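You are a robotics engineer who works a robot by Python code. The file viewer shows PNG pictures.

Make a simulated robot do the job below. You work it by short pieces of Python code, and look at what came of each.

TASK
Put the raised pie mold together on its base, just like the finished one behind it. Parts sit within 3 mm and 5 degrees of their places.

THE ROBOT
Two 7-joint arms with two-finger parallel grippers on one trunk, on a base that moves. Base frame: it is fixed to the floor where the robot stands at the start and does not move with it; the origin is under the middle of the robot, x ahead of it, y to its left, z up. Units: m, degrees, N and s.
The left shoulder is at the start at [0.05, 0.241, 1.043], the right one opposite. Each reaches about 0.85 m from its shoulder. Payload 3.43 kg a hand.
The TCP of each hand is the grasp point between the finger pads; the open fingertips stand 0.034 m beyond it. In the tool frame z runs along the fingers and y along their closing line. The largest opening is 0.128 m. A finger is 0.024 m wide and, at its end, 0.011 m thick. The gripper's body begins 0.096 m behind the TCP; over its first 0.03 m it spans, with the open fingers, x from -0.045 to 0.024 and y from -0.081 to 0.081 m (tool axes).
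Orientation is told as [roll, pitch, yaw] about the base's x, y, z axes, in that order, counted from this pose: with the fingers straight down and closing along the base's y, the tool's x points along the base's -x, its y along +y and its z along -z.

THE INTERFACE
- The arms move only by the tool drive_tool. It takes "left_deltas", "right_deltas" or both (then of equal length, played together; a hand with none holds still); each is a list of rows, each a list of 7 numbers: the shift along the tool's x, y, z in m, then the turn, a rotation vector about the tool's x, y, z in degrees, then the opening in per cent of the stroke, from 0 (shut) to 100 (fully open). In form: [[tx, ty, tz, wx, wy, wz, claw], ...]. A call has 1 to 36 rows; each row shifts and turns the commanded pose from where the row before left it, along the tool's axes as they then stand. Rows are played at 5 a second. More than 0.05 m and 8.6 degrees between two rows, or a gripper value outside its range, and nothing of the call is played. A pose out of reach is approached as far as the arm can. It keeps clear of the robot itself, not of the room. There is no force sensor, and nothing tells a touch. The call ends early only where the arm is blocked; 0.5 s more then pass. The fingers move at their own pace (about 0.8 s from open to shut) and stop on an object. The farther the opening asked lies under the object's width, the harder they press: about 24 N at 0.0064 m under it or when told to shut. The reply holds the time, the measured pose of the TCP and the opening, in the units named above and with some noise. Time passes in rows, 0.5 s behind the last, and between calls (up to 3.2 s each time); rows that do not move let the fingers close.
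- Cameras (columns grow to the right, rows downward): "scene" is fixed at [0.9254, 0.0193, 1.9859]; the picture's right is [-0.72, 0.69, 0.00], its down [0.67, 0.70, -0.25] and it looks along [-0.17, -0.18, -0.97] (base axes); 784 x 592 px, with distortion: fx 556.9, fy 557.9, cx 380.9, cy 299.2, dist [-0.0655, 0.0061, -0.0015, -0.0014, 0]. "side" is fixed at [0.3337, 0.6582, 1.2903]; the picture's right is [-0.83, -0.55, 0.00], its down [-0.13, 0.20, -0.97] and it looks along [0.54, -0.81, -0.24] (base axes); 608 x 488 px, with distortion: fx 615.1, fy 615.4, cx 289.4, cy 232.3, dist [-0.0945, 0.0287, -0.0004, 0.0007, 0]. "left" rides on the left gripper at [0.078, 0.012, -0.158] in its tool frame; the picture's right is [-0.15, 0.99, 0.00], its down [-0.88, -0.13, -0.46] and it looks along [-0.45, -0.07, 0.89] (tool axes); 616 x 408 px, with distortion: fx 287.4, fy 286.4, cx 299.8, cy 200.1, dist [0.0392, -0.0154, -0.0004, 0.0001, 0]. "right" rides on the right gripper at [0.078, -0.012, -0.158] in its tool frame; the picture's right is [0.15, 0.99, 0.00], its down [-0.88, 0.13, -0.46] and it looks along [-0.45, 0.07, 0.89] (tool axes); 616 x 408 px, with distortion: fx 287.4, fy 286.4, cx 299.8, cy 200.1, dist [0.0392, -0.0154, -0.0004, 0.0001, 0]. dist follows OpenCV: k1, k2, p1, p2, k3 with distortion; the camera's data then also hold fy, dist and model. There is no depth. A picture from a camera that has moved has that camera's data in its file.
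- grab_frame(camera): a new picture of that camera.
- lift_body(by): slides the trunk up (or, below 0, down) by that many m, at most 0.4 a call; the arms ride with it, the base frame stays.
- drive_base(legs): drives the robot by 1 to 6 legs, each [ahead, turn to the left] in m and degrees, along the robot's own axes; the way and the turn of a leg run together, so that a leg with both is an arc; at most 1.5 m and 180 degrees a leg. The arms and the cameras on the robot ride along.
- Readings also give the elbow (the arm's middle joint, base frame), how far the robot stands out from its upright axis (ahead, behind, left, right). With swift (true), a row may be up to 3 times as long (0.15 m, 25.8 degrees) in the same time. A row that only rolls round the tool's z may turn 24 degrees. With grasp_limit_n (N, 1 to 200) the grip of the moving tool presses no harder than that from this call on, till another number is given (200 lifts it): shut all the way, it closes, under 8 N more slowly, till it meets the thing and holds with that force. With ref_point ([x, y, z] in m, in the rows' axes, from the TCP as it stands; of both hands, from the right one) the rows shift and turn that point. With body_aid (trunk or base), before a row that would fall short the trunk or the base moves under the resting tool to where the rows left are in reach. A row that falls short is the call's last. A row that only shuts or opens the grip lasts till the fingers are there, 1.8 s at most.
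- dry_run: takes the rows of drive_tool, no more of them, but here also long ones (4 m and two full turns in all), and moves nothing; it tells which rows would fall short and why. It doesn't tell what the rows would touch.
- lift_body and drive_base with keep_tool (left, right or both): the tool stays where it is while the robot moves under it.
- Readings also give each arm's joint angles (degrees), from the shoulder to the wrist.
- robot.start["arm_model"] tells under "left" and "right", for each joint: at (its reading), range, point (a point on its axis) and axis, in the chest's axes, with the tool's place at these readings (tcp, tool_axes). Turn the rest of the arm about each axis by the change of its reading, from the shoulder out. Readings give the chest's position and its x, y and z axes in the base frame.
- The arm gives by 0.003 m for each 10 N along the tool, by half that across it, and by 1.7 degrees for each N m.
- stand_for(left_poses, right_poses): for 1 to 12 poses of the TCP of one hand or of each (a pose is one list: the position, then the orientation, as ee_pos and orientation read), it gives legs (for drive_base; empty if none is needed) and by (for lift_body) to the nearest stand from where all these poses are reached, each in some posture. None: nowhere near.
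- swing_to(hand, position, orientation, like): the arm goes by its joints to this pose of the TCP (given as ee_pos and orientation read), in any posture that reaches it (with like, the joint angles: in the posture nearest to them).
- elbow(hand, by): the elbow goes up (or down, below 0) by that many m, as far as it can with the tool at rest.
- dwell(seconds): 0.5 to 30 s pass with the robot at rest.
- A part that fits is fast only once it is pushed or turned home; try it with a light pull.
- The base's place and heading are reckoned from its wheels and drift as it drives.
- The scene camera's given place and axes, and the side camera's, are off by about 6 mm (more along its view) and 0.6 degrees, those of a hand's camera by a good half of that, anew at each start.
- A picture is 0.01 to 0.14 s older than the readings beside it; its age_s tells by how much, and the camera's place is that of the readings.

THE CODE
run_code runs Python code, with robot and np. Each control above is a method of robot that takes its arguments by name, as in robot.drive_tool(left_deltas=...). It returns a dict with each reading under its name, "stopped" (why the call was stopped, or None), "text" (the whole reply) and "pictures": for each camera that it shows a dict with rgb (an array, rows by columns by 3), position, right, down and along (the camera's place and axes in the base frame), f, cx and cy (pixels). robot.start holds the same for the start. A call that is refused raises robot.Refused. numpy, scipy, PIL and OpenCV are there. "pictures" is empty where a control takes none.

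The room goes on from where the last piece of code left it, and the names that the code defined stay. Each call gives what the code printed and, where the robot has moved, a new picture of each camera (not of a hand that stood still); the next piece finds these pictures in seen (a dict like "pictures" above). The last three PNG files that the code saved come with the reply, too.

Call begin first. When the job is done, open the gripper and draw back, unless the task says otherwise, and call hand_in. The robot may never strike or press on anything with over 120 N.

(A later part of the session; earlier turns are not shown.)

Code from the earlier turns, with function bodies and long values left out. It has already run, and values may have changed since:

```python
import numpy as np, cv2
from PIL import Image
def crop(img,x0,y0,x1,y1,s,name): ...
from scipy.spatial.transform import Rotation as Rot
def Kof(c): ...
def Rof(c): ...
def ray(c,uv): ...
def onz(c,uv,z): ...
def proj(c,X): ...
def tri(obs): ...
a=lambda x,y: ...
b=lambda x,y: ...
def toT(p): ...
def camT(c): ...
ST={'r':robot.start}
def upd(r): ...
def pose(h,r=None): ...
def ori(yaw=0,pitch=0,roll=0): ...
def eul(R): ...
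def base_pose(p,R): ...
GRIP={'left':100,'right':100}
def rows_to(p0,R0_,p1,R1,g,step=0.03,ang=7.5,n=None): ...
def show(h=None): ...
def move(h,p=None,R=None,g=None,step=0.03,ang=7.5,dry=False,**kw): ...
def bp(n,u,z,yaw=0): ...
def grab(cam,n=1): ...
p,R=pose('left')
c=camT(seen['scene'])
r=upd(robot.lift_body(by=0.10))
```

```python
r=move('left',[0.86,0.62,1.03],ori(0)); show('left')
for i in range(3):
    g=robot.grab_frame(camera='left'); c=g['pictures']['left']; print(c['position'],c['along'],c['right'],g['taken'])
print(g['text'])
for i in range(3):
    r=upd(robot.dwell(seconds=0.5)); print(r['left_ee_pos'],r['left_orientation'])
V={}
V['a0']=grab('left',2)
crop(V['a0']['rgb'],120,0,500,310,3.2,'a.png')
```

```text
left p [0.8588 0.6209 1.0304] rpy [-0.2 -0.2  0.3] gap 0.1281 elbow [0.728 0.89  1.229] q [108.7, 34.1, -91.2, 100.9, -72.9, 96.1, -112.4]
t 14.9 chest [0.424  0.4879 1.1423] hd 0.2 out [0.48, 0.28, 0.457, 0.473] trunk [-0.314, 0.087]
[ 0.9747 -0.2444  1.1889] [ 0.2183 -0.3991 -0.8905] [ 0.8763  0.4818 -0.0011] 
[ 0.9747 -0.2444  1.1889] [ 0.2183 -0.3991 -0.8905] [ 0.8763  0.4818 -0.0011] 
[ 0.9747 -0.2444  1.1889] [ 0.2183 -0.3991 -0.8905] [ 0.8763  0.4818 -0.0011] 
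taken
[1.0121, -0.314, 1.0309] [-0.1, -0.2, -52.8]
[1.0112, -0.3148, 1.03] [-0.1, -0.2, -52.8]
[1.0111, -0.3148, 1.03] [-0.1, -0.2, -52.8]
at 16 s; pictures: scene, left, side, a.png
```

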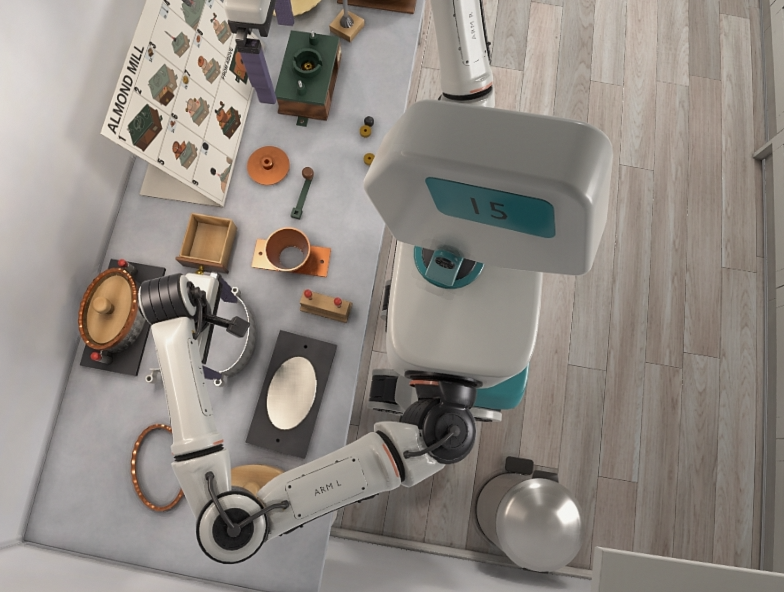

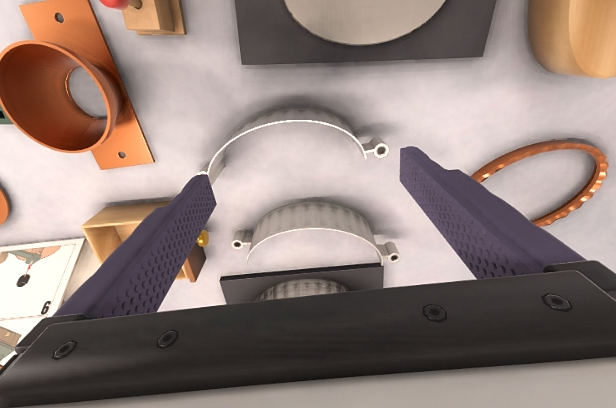

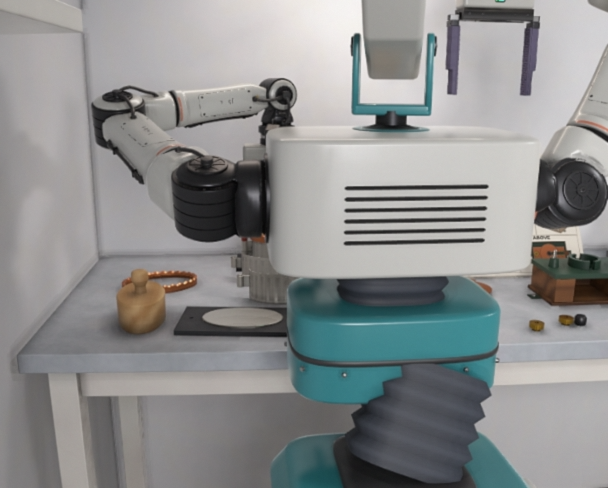

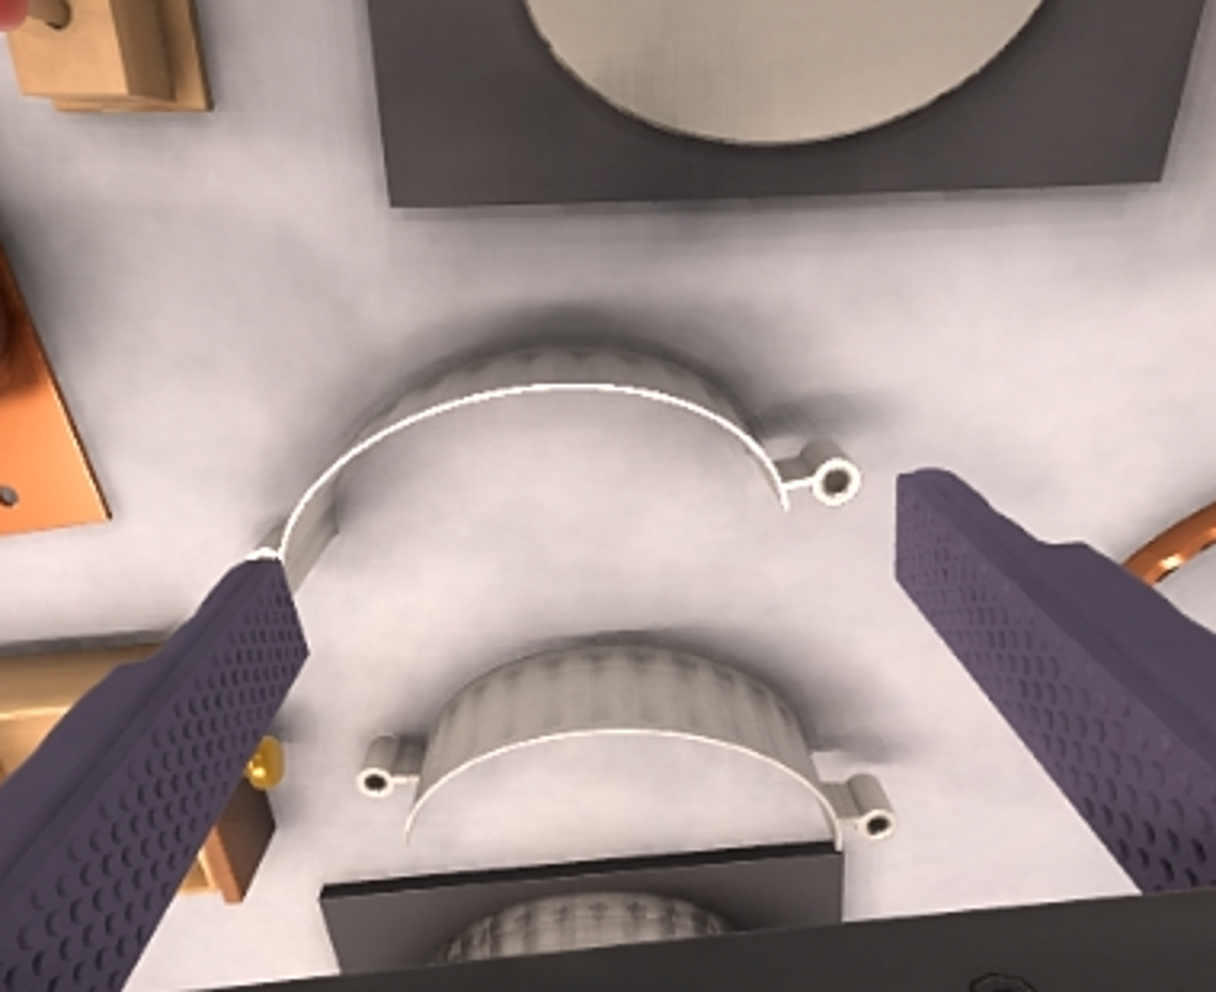

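```python
L=[]
for i in range(6):
    r=upd(robot.dwell(seconds=0.5)); c=grab('left'); p,R=pose('left'); L.append(c)
    g0=cv2.cvtColor(L[0]['rgb'],cv2.COLOR_RGB2GRAY)[20:148,240:390].astype(np.float32); g1=cv2.cvtColor(c['rgb'],cv2.COLOR_RGB2GRAY)[20:148,240:390].astype(np.float32)
    sh,_=cv2.phaseCorrelate(g0,g1,cv2.createHanningWindow(g0.shape[::-1],cv2.CV_32F))
    print(p,eul(R).round(2),'cam',c['position'],c['along'],'rel',R.T@(c['position']-p),np.round(sh,2),r['chest position'])
```

```text
[0.8588 0.6195 1.0299] [-0.1 -0.2  0.3] cam [0.7805 0.6323 1.1894] [ 0.4511 -0.0639 -0.8901] rel [ 0.0777  0.0128 -0.1598] [-0.  0.] [0.6448, -0.046, 1.1423]
[0.8588 0.6195 1.03  ] [-0.1 -0.2  0.3] cam [0.7804 0.6324 1.1894] [ 0.4512 -0.0639 -0.8901] rel [ 0.0778  0.013  -0.1597] [-0.03  0.06] [0.6448, -0.046, 1.1423]
[0.8588 0.6195 1.03  ] [-0.1 -0.2  0.3] cam [0.7797 0.6322 1.1898] [ 0.4518 -0.0648 -0.8897] rel [ 0.0785  0.0128 -0.1601] [-0.04  0.06] [0.6448, -0.046, 1.1423]
[0.8589 0.6196 1.03  ] [-0.1 -0.2  0.3] cam [0.7797 0.6322 1.1898] [ 0.4518 -0.0648 -0.8897] rel [ 0.0786  0.0127 -0.1601] [0.04 0.04] [0.6448, -0.046, 1.1423]
[0.8589 0.6196 1.03  ] [-0.1 -0.2  0.3] cam [0.7798 0.6322 1.1898] [ 0.4518 -0.0648 -0.8897] rel [ 0.0785  0.0127 -0.1601] [-0.04  0.04] [0.6448, -0.046, 1.1423]
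[0.8588 0.6195 1.03  ] [-0.1 -0.2  0.3] cam [0.7797 0.6322 1.1898] [ 0.4518 -0.0648 -0.8897] rel [ 0.0785  0.0128 -0.1601] [-0.05  0.  ] [0.6448, -0.046, 1.1423]
at 19 s; pictures: scene, side
```

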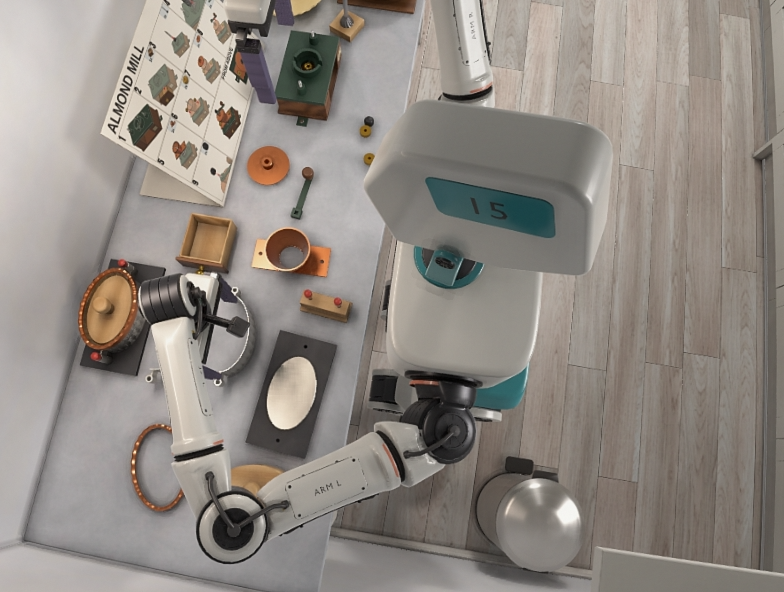

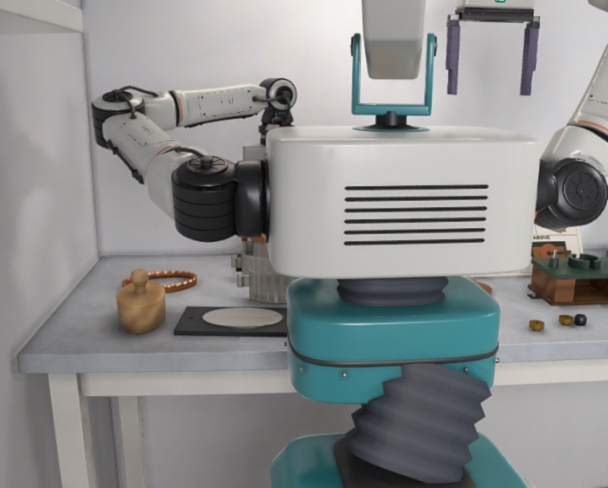

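```python
CMD={h:pose(h) for h in('left','right')}
def sync(h): CMD[h]=pose(h)
def go(h,p=None,R=None,g=None,step=0.03,ang=7.5,dry=False,hold=0,quiet=False,**kw):
    p0,Rc=CMD[h]
    p=p0 if p is None else np.asarray(p,float); R=Rc if R is None else R
    gg=GRIP[h] if g is None else g
    rows=rows_to(p0,Rc,p,R,gg,step,ang)+[[0,0,0,0,0,0,gg]]*hold
    if dry:
        print(robot.dry_run(**{h+'_deltas':rows[:36]})['text']); return
    GRIP[h]=gg; ok=True
    for i in range(0,len(rows),36):
        r=upd(robot.drive_tool(**{h+'_deltas':rows[i:i+36]},**kw))
        if r.get('stopped') or 'out of reach' in r['text'] or 'short' in r['text']:
            print([l for l in r['text'].split('\n') if 'row' in l or 'stop' in l]); ok=False; break
    if ok: CMD[h]=(p.copy(),R.copy())
    else: sync(h)
    pm,Rm=pose(h)
    if not quiet: print(h,'cmd',p,'err mm',((pm-p)*1e3).round(1),'deg',np.degrees(Rot.from_matrix(Rm@R.T).as_rotvec()).round(2),'gap',r[h+'_finger_gap'],'elb',toT(r[h+'_elbow']).round(3),'q',np.round(r[h+'_joint angles']).astype(int))
    if not ok: raise RuntimeError('move fell short')
    return r
def view(name,h='left',n=2):
    upd(robot.dwell(seconds=0.5))
    c=grab(h,n); c['tcp']=pose(h); c['cmd']=CMD[h]; c['hand']=h; V[name]=c; return c
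def sheet(names,fn,cols=2,s=1):
    ims=[V[n]['rgb'].copy() for n in names]
    for im,n in zip(ims,names): cv2.putText(im,n,(5,400),0,0.8,(255,0,0),2)
    while len(ims)%cols: ims.append(np.zeros_like(ims[0]))
    im=np.vstack([np.hstack(ims[i:i+cols]) for i in range(0,len(ims),cols)])
    Image.fromarray(cv2.resize(im,None,fx=s,fy=s,interpolation=cv2.INTER_CUBIC)).save(fn)
del V['a0']
for n,p,y in [('a1',[0.88,0.60,0.99],0),('a2',[0.78,0.60,1.0],0),('a3',[0.73,0.66,0.97],0),('a4',[0.76,0.64,1.03],45),('a5',[0.80,0.62,1.03],90),('a6',[0.92,0.62,1.0],90)]:
    go('left',p,ori(y)); view(n)
sheet(['a1','a2','a3','a4','a5','a6'],'a.png')
```

```text
left cmd [0.88 0.6  0.99] err mm [ 0.2  0.  -1.3] deg [ 0.2  0.2 -0.3] gap 0.1281 elb [0.742 0.866 1.212] q [ 105   29  -95   96  -76   92 -114]
left cmd [0.78 0.6  1.  ] err mm [0.6 2.8 0.2] deg [ 0.2  0.2 -0.3] gap 0.1281 elb [0.721 0.896 1.225] q [109  36 -92 118 -72  91 -98]
left cmd [0.73 0.66 0.97] err mm [0.2 2.5 1.3] deg [-0.1  0.2 -0.3] gap 0.1281 elb [0.677 0.956 1.202] q [107  50 -93 134 -75  90 -97]
left cmd [0.76 0.64 1.03] err mm [-0.4  1.   0.8] deg [ 0.07  0.64 -0.2 ] gap 0.1281 elb [0.687 0.931 1.248] q [116  44 -93 123 -66  92 -56]
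left cmd [0.8  0.62 1.03] err mm [0.5 1.5 0.6] deg [0.2 0.2 0. ] gap 0.1281 elb [0.702 0.906 1.264] q [119  37 -99 114 -66  89 -16]
left cmd [0.92 0.62 1.  ] err mm [ 0.2  1.  -0.3] deg [ 0.2  0.6 -0.3] gap 0.1281 elb [0.739 0.863 1.237] q [ 110   28 -103   86  -72   89  -34]
at 30 s; pictures: scene, left, side, a.png
```

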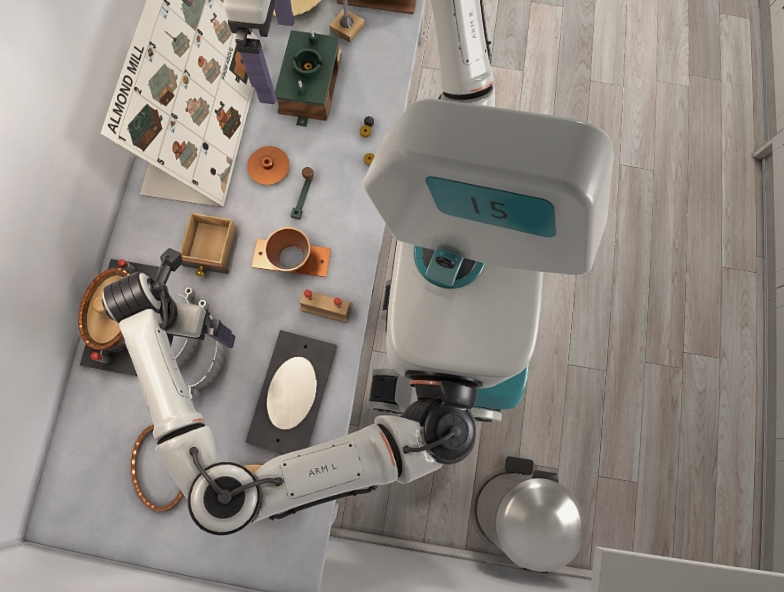

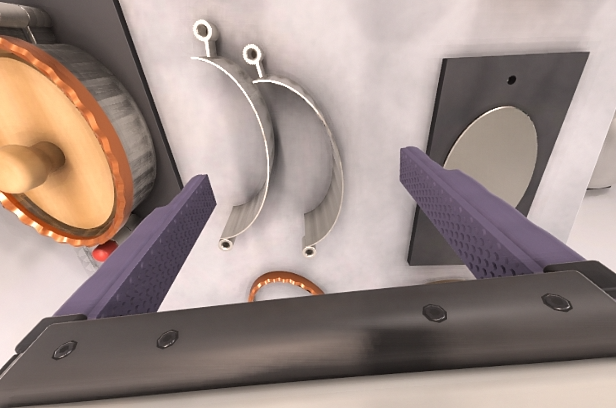

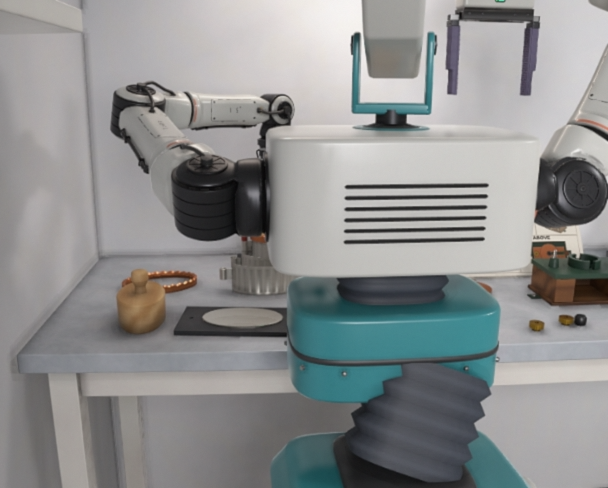

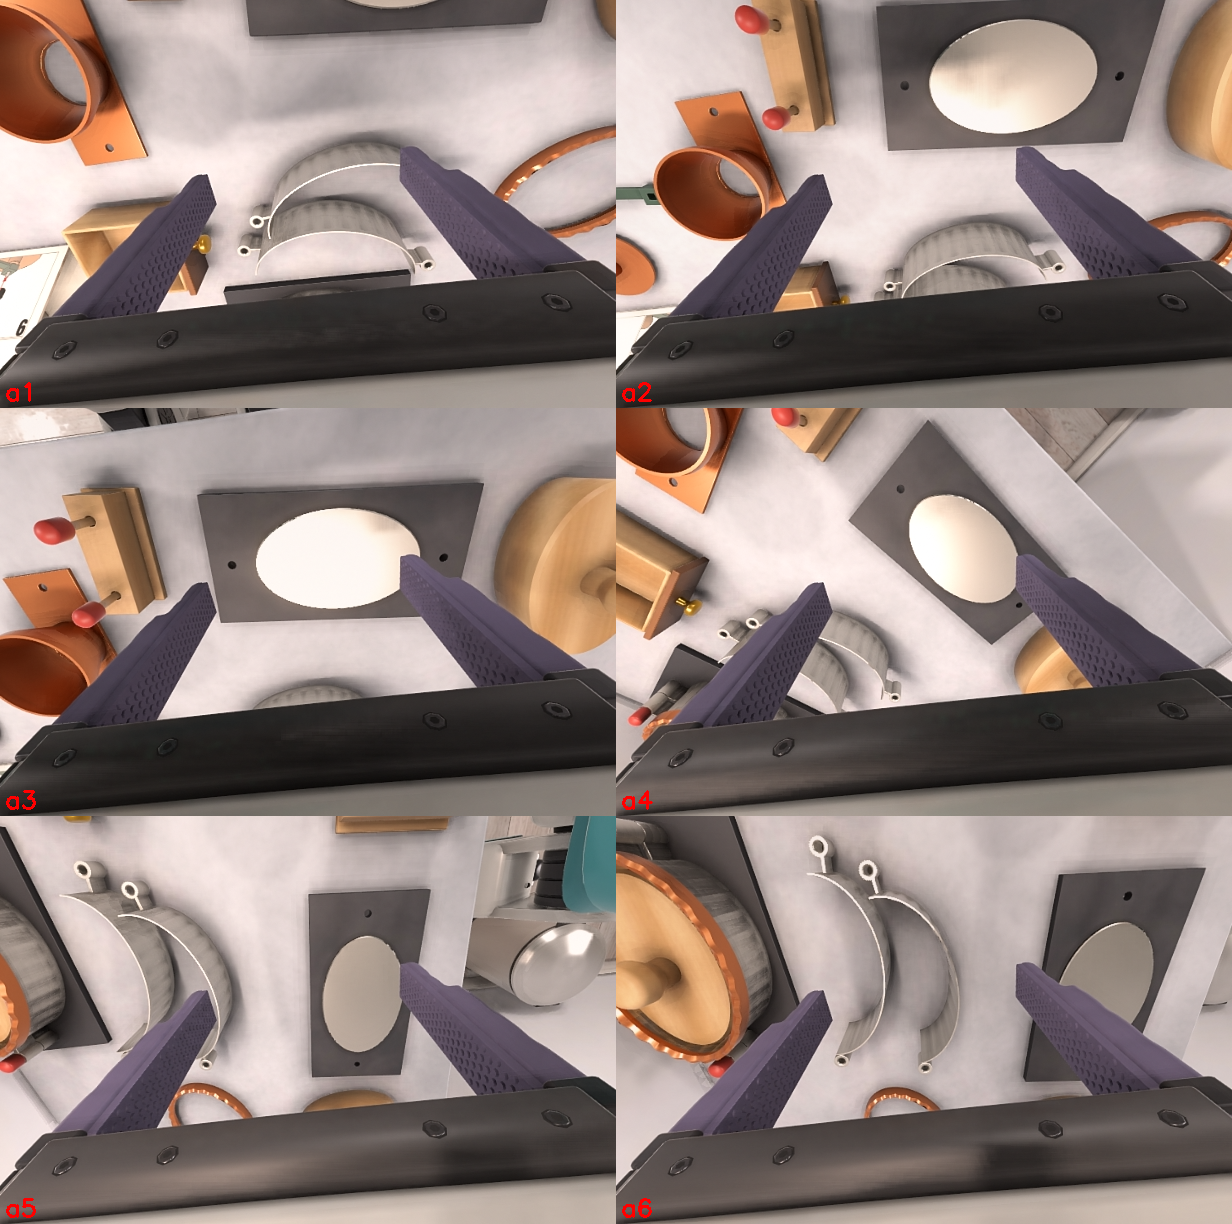

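```python
a5,a6=V['a5'],V['a6']
for n,p,q in [('w1R',(129,890-816),(252,54)),('w1L',(206,1064-816),(309,251)),('w2R',(83,870-816),(203,30)),('w1 rim endR',(119,916-816),(253,82)),('w2 rim endR',(61,895-816),(191,58)),('holeR',(368,913-816),(511,80))]:
    print(n,*tri([(a5,p),(a6,q)]))
c=L[-1]
print('w1L before',onz(c,(381,150),.903),'w2L before',onz(c,(394,257),.903),'w2R before',onz(c,(237,243.5),.881))
print('w2L now',onz(a6,(226,244),.903),'w2R now',onz(a6,(203,30),.881))
print(ST['r']['text'])
crop(a6['rgb'],150,0,400,300,4,'a.png')
crop(V['a1']['rgb'],200,100,470,310,4,'b.png')
```

```text
w1R [0.9454 0.5406 0.8982] [0.0003, 0.0003]
w1L [0.926  0.7281 0.917 ] [0.0001, 0.0001]
w2R [0.9792 0.5192 0.8965] [0.0001, 0.0001]
w1 rim endR [0.9441 0.5587 0.932 ] [0.0002, 0.0002]
w2 rim endR [0.9836 0.537  0.9306] [0.0005, 0.0005]
holeR [0.7255 0.5965 0.8791] [0.0007, 0.0007]
w1L before [0.8798 0.702  0.903 ] w2L before [1.0208 0.7158 0.903 ] w2R before [0.9882 0.5195 0.881 ]
w2L now [1.0142 0.7151 0.903 ] w2R now [0.9834 0.5179 0.881 ]
time: 30.5
left_ee_pos: [1.0491, -0.3629, 0.9999]
left_orientation: [0.4, -0.2, 36.6]
left_finger_gap: 0.1281
left_joint angles: [110.4, 28.0, -102.6, 86.7, -71.8, 88.8, -34.0]
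left_elbow: [1.1299, -0.0749, 1.2397]
right_ee_pos: [0.662, -0.4855, 1.3027]
right_orientation: [0.2, -0.1, -52.9]
right_finger_gap: 0.1279
right_joint angles: [-16.9, 146.5, 53.8, 77.1, 142.8, -115.1, 36.0]
right_elbow: [0.4111, -0.3958, 1.3981]
trunk travel left (down, up): [-0.314, 0.087]
robot x, y, heading: [0.6468, -0.0464, -52.9]
stands out: [0.579, 0.28, 0.437, 0.473]
chest position: [0.6453, -0.0451, 1.1439]
chest axes: [[0.603, -0.7977, 0.0], [0.7977, 0.603, 0.0], [0.0, 0.0, 1.0]]
at 30 s; pictures: a.png, b.png
```

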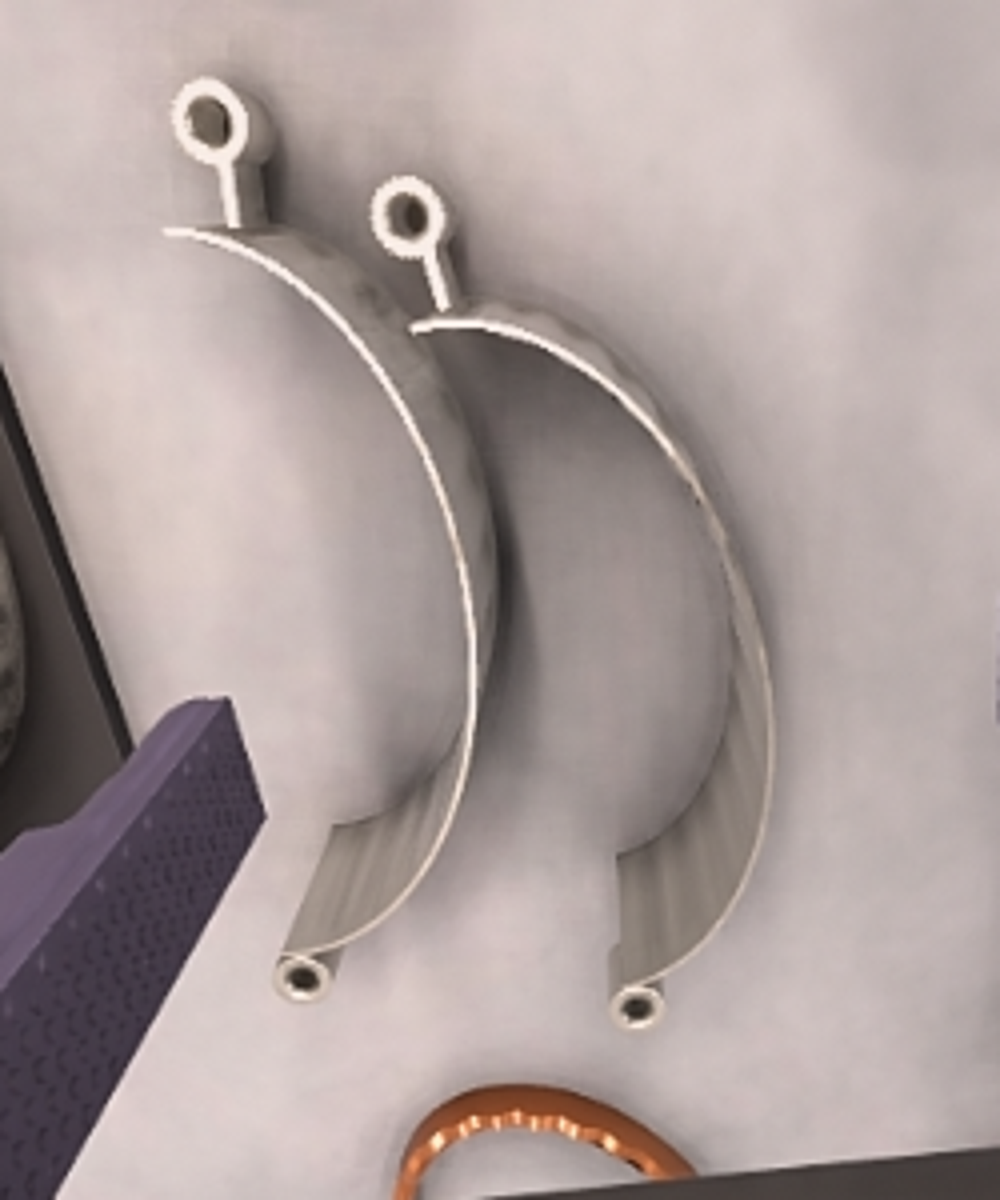

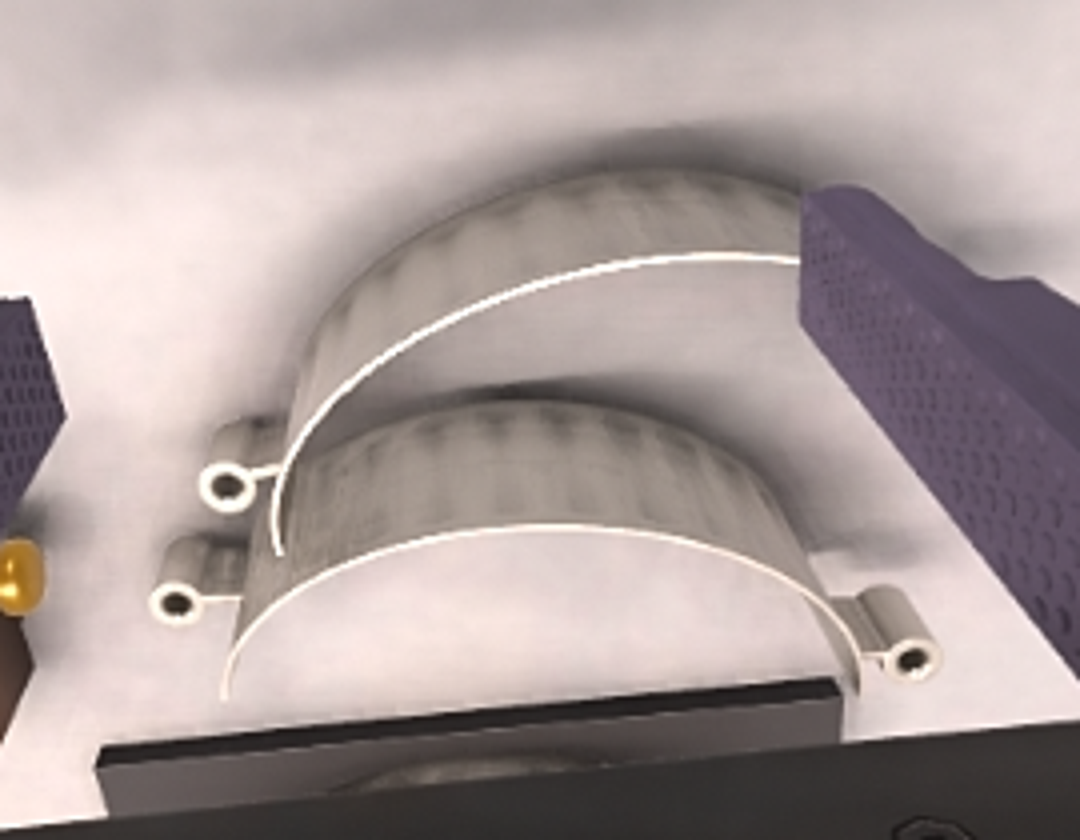

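```python
go('left',[0.85,0.62,1.03],ori(90))
r=upd(robot.elbow(hand='left',by=0.09)); show('left')
for n,p,y in [('a7',[0.78,0.66,1.02],135),('a8',[0.74,0.66,1.0],180),('a9',[0.85,0.63,1.02],180),('a10',[0.80,0.64,1.04],225)]:
    go('left',p,ori(y)); view(n)
    if toT(ST['r']['left_elbow'])[1]>0.96: break
sheet([k for k in('a7','a8','a9','a10') if k in V],'a.png')
```

```text
left cmd [0.85 0.62 1.03] err mm [0.7 2.3 2.1] deg [ 0.1  0.1 -0.3] gap 0.1281 elb [0.715 0.888 1.259] q [ 116   34 -100  103  -68   90  -24]
left p [0.8506 0.622  1.0316] rpy [ 0.4 -0.1 89.8] gap 0.1281 elbow [0.672 0.851 1.344] q [137.9, 25.2, -128.5, 102.4, -49.1, 72.3, -35.1]
t 32.6 chest [0.4225 0.4898 1.1434] hd 0.2 out [0.508, 0.28, 0.428, 0.473] trunk [-0.314, 0.087]
left cmd [0.78 0.66 1.02] err mm [-1.7  1.4  1.1] deg [ 0.    0.14 -0.2 ] gap 0.1281 elb [0.636 0.912 1.333] q [ 142   39 -127  121  -56   73   18]
left cmd [0.74 0.66 1.  ] err mm [ 0.  -0.1  0. ] deg [ 0.   0.2 -0.1] gap 0.1281 elb [0.632 0.926 1.326] q [ 142   42 -126  130  -59   70   70]
left cmd [0.85 0.63 1.02] err mm [-0.9  0.5 -0.4] deg [ 0.2  0.6 -0.4] gap 0.1281 elb [0.685 0.872 1.322] q [ 132   30 -122  104  -56   76   58]
left cmd [0.8  0.64 1.04] err mm [-1.5  1.   0. ] deg [ 0.21  0.35 -0.1 ] gap 0.1281 elb [0.644 0.886 1.352] q [ 143   33 -127  114  -50   73  105]
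at 41 s; pictures: scene, left, side, a.png
```

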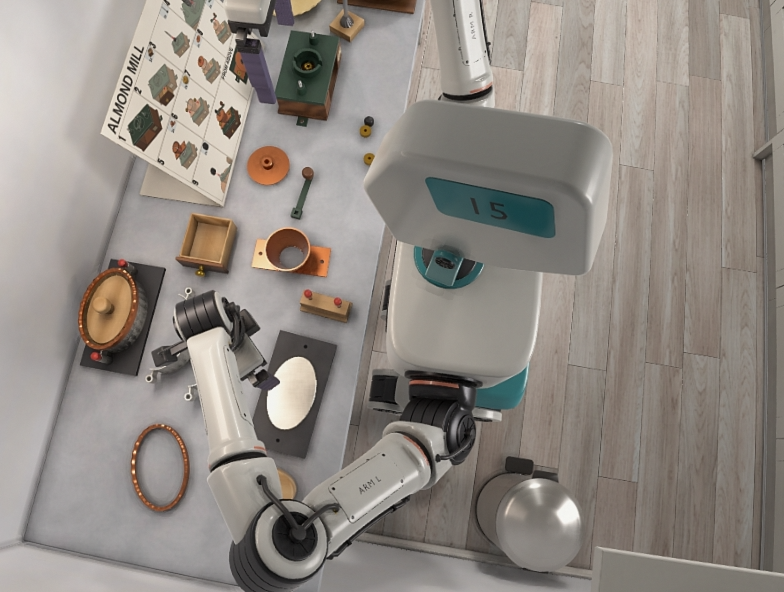

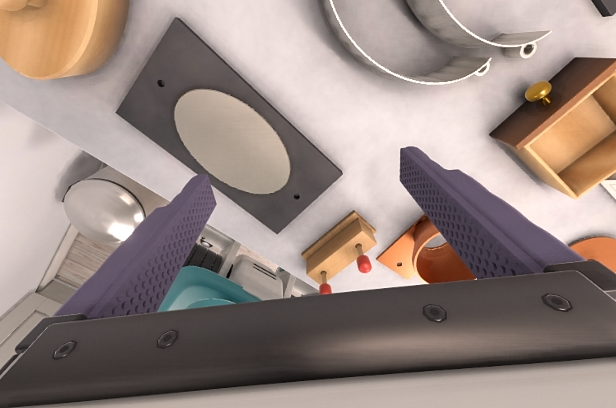

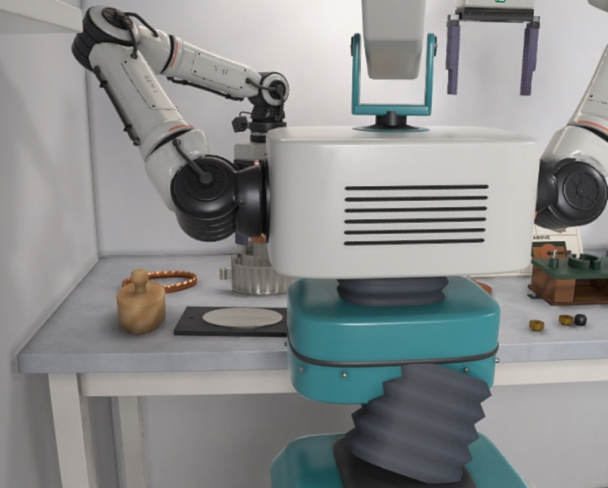

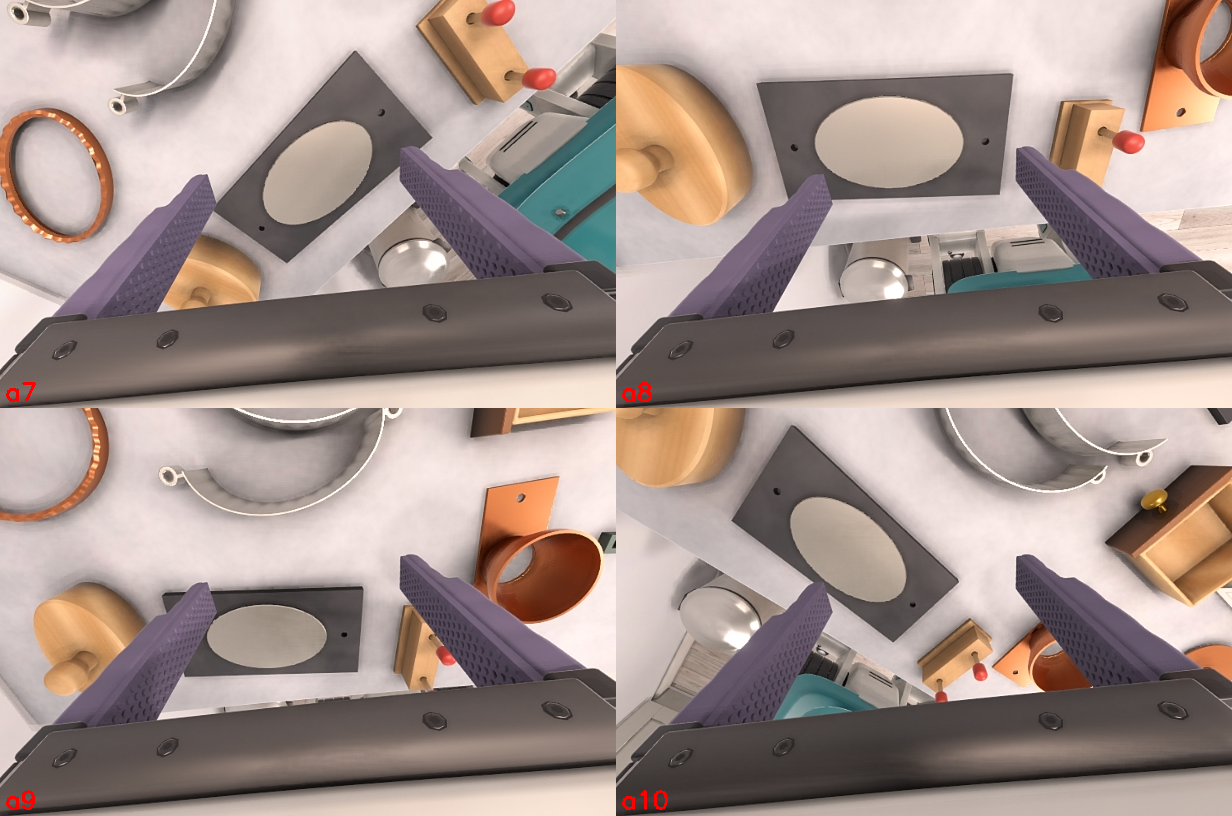

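```python
def tilt(R,ax=0,ay=0): return Rot.from_euler('xy',[ax,ay],degrees=True).as_matrix()@R
for n,p,R in [('a11',[0.77,0.68,1.0],tilt(ori(180),0,-22)),('a12',[0.76,0.66,1.02],tilt(ori(90),-20,0)),('a13',[0.76,0.66,1.02],tilt(ori(90),15,0)),('a14',[0.78,0.66,1.0],tilt(ori(0),0,12)),('a15',[0.99,0.60,1.04],tilt(ori(0),0,-10)),('a16',[1.05,0.60,1.04],tilt(ori(0),0,-10))]:
    go('left',p,R); view(n)
    if toT(ST['r']['left_elbow'])[1]>0.96: break
sheet([k for k in('a11','a12','a13','a14','a15','a16') if k in V],'a.png')
```

```text
left cmd [0.77 0.68 1.  ] err mm [ 0.6 -0.4  1. ] deg [ 0.   0.2 -0.3] gap 0.1281 elb [0.607 0.958 1.304] q [ 143   50 -124  144  -86   69   86]
left cmd [0.76 0.66 1.02] err mm [-1.2  0.7  1.4] deg [ 0.3   0.19 -0.57] gap 0.1281 elb [0.601 0.994 1.243] q [ 131   62 -115  127  -58   72  -31]
at 47 s; pictures: scene, left, side, a.png
```

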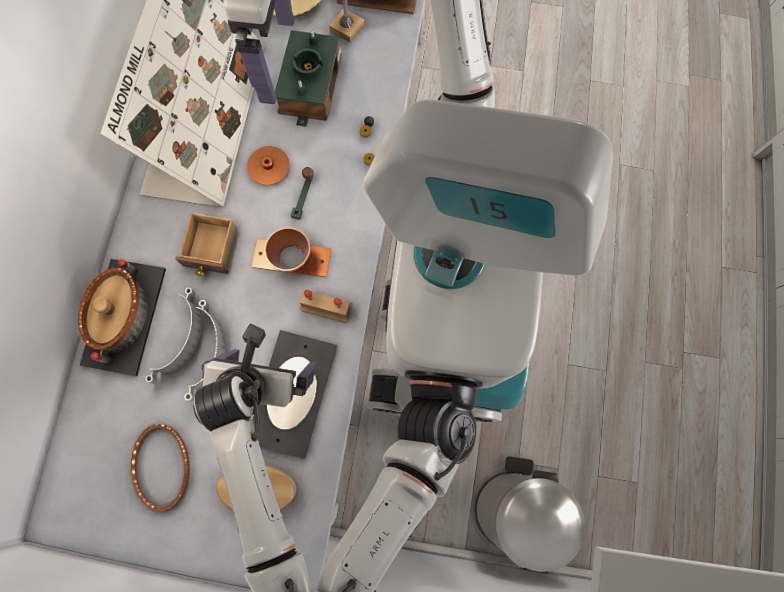

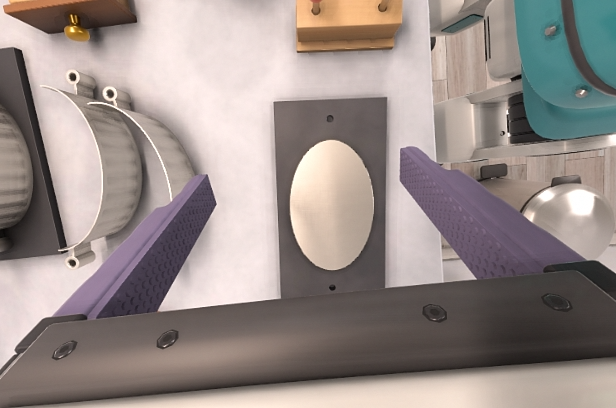

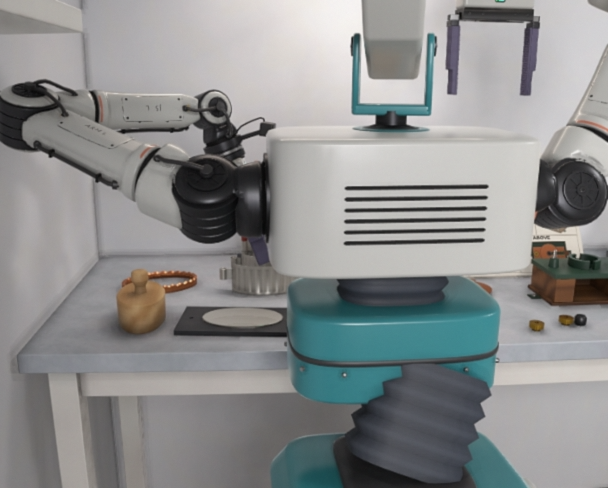

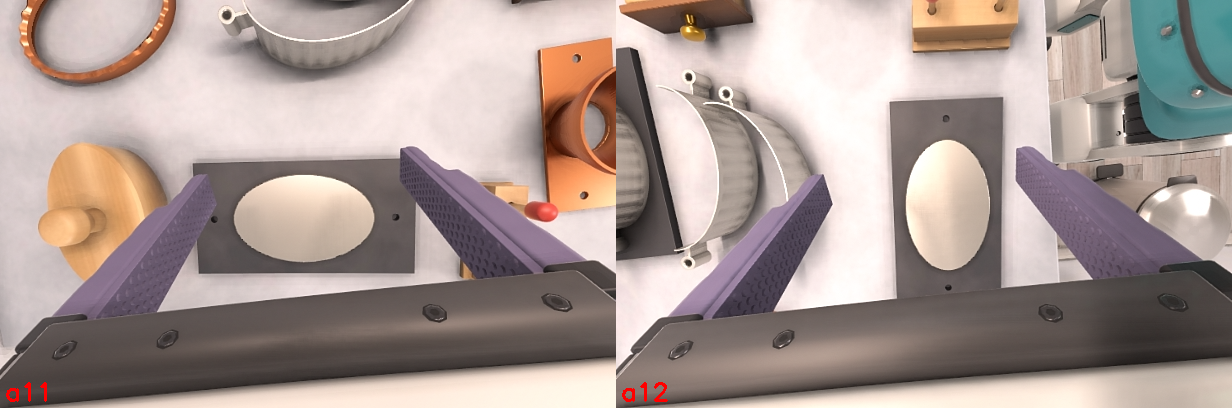

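```python
go('left',[0.80,0.62,1.04],ori(90))
go('left',[0.86,0.52,1.06],ori(45))
r=upd(robot.elbow(hand='left',by=-0.1)); show()
```

```text
left cmd [0.8  0.62 1.04] err mm [-0.8  2.2  0.4] deg [ 0.4  0.4 -0.2] gap 0.1281 elb [0.676 0.889 1.317] q [ 132   34 -114  113  -57   80  -22]
left cmd [0.86 0.52 1.06] err mm [-1.4  1.1 -0.8] deg [ 0.57  0.42 -0.5 ] gap 0.1281 elb [0.735 0.793 1.3  ] q [ 122   15 -104   88  -59   88  -67]
left p [0.8593 0.5209 1.0596] rpy [ 0.4  0.  44.8] gap 0.1281 elbow [0.771 0.793 1.21 ] q [101.0, 14.9, -76.4, 88.0, -79.3, 107.1, -59.5]
right p [0.7849 0.2373 1.3035] rpy [ 0.2 -0.2  0.2] gap 0.1279 elbow [0.564 0.09  1.399] q [-16.9, 146.4, 53.8, 77.2, 142.8, -114.9, 36.1]
t 51.1 chest [0.4237 0.49   1.1441] hd 0.2 out [0.502, 0.28, 0.366, 0.473] trunk [-0.314, 0.087]
at 51 s; pictures: scene, left, side
```

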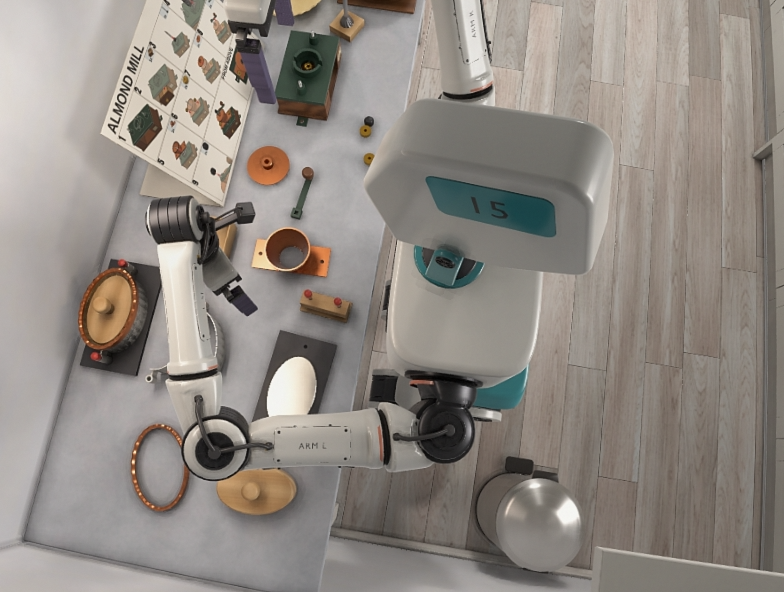

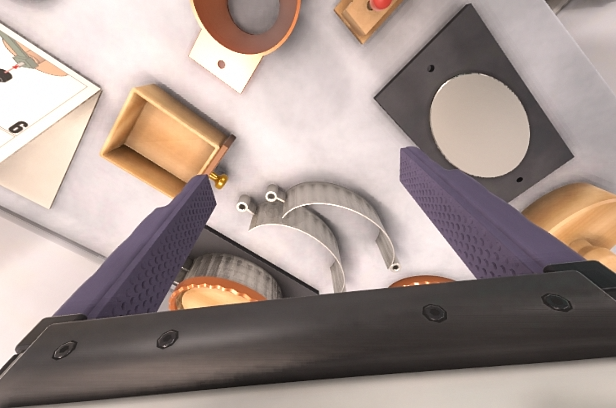

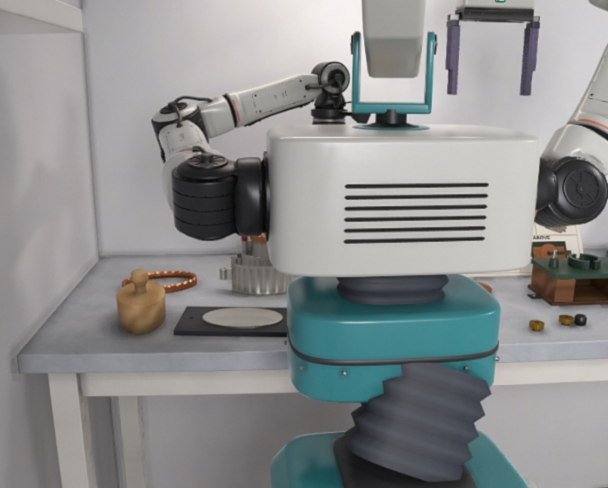

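```python
r=upd(robot.drive_base(legs=[[-0.05,0],[0,22],[-0.215,0],[0,-22],[0.22,0]])); show()
c=camT(grab('scene')) if False else grab('scene')
sync('left');sync('right')
```

```text
left p [0.827  0.4415 1.0591] rpy [ 0.6  0.1 45.2] gap 0.1281 elbow [0.737 0.714 1.204] q [101.1, 14.9, -76.5, 87.9, -79.2, 107.0, -59.6]
right p [0.7575 0.1579 1.3033] rpy [0.1 0.  0.6] gap 0.1279 elbow [0.536 0.008 1.4  ] q [-16.9, 146.5, 53.7, 77.2, 142.8, -115.0, 36.0]
t 57.2 chest [0.3929 0.4058 1.1441] hd 0.5 out [0.503, 0.28, 0.365, 0.473] trunk [-0.316, 0.085]
at 57 s; pictures: scene, right, left, side
```

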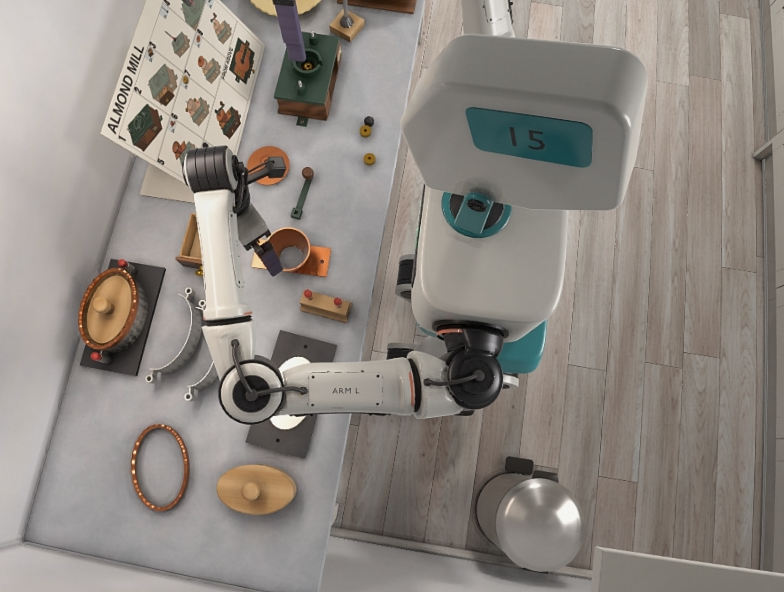

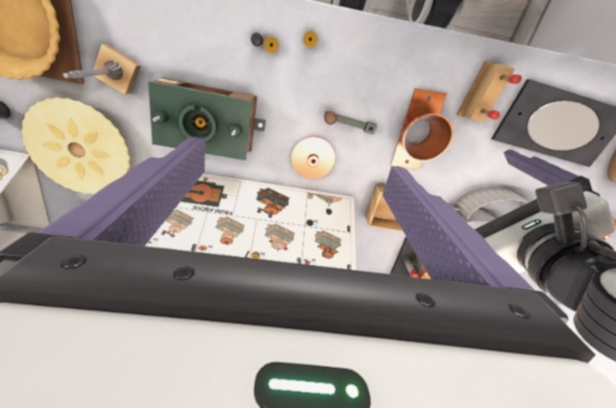

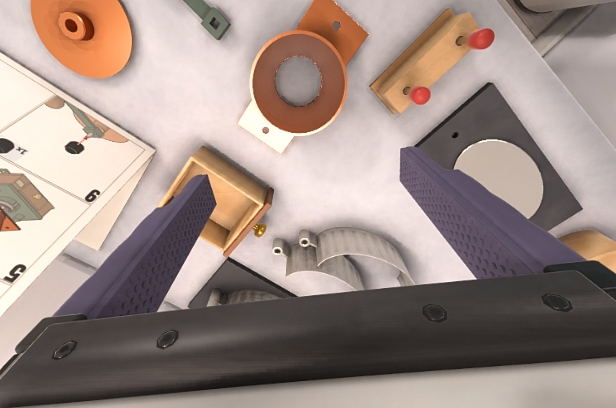

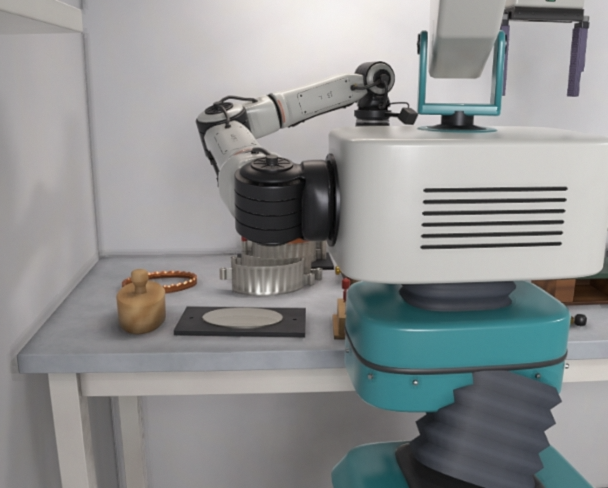

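```python
r=upd(robot.drive_base(legs=[[0.035,0]])); upd(robot.dwell(seconds=1)); show(); sync('left');sync('right')
go('left',[0.85,0.58,1.04],ori(45))
r=upd(robot.elbow(hand='left',by=0.08)); show('left')
for n,p,R in [('b1',[0.76,0.67,1.0],ori(0)),('b2',[0.78,0.66,1.0],tilt(ori(0),0,14)),('b3',[0.92,0.63,1.01],ori(0)),('b4',[0.99,0.60,1.05],tilt(ori(0),0,-10)),('b5',[1.07,0.60,1.05],tilt(ori(0),0,-18)),('b6',[0.91,0.62,1.0],ori(90))]:
    go('left',p,R); view(n)
    if toT(ST['r']['left_elbow'])[1]>0.96: break
sheet([k for k in('b1','b2','b3','b4','b5','b6') if k in V],'a.png')
```

```text
left p [0.8627 0.4426 1.0601] rpy [ 0.7  0.  45.2] gap 0.1281 elbow [0.771 0.71  1.207] q [101.1, 14.9, -76.5, 87.9, -79.2, 107.0, -59.6]
right p [0.7918 0.1577 1.3032] rpy [0.1 0.  0.6] gap 0.1279 elbow [0.572 0.012 1.395] q [-16.9, 146.4, 53.7, 77.2, 142.8, -115.0, 36.0]
t 59.5 chest [0.4282 0.4069 1.1435] hd 0.8 out [0.503, 0.28, 0.365, 0.473] trunk [-0.316, 0.085]
left cmd [0.85 0.58 1.04] err mm [-1.   1.2 -0.5] deg [ 0.   -0.14 -0.  ] gap 0.1281 elb [0.713 0.839 1.201] q [102  41 -82 105 -76 103 -69]
left p [0.8511 0.5796 1.0404] rpy [ 0.  -0.2 45.1] gap 0.1281 elbow [0.681 0.829 1.287] q [125.2, 38.8, -110.2, 105.0, -63.4, 86.4, -75.0]
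t 62.1 chest [0.4271 0.4063 1.1445] hd 0.8 out [0.491, 0.28, 0.488, 0.474] trunk [-0.316, 0.085]
left cmd [0.76 0.67 1.  ] err mm [-1.1 -0.3  0.5] deg [-0.2 -0.4 -0.1] gap 0.1281 elb [0.597 0.926 1.226] q [ 124   65 -109  129  -71   91 -119]
left cmd [0.78 0.66 1.  ] err mm [ 0.3 -1.3 -0.3] deg [-0.29  0.   -0.03] gap 0.1281 elb [0.648 0.891 1.24 ] q [ 120   54 -111  112  -61   95 -126]
left cmd [0.92 0.63 1.01] err mm [ 0.4 -0.7  0.3] deg [-0.2  0.  -0.2] gap 0.1281 elb [0.702 0.831 1.25 ] q [ 116   40 -110   91  -70   88 -134]
left cmd [0.99 0.6  1.05] err mm [0.6 0.2 0. ] deg [-0.1  -0.1  -0.02] gap 0.1281 elb [0.719 0.795 1.264] q [ 116   32 -106   79  -75   85 -136]
left cmd [1.07 0.6  1.05] err mm [-0.8 -0.   0.3] deg [ 0.1   0.3  -0.07] gap 0.1281 elb [0.742 0.76  1.253] q [ 113   24 -108   63  -78   78 -144]
left cmd [0.91 0.62 1.  ] err mm [1.1 0.3 0.6] deg [ 0.  -0.2  0.1] gap 0.1281 elb [0.694 0.827 1.265] q [ 121   38 -116   94  -67   83  -42]
at 74 s; pictures: scene, right, left, side, a.png
```

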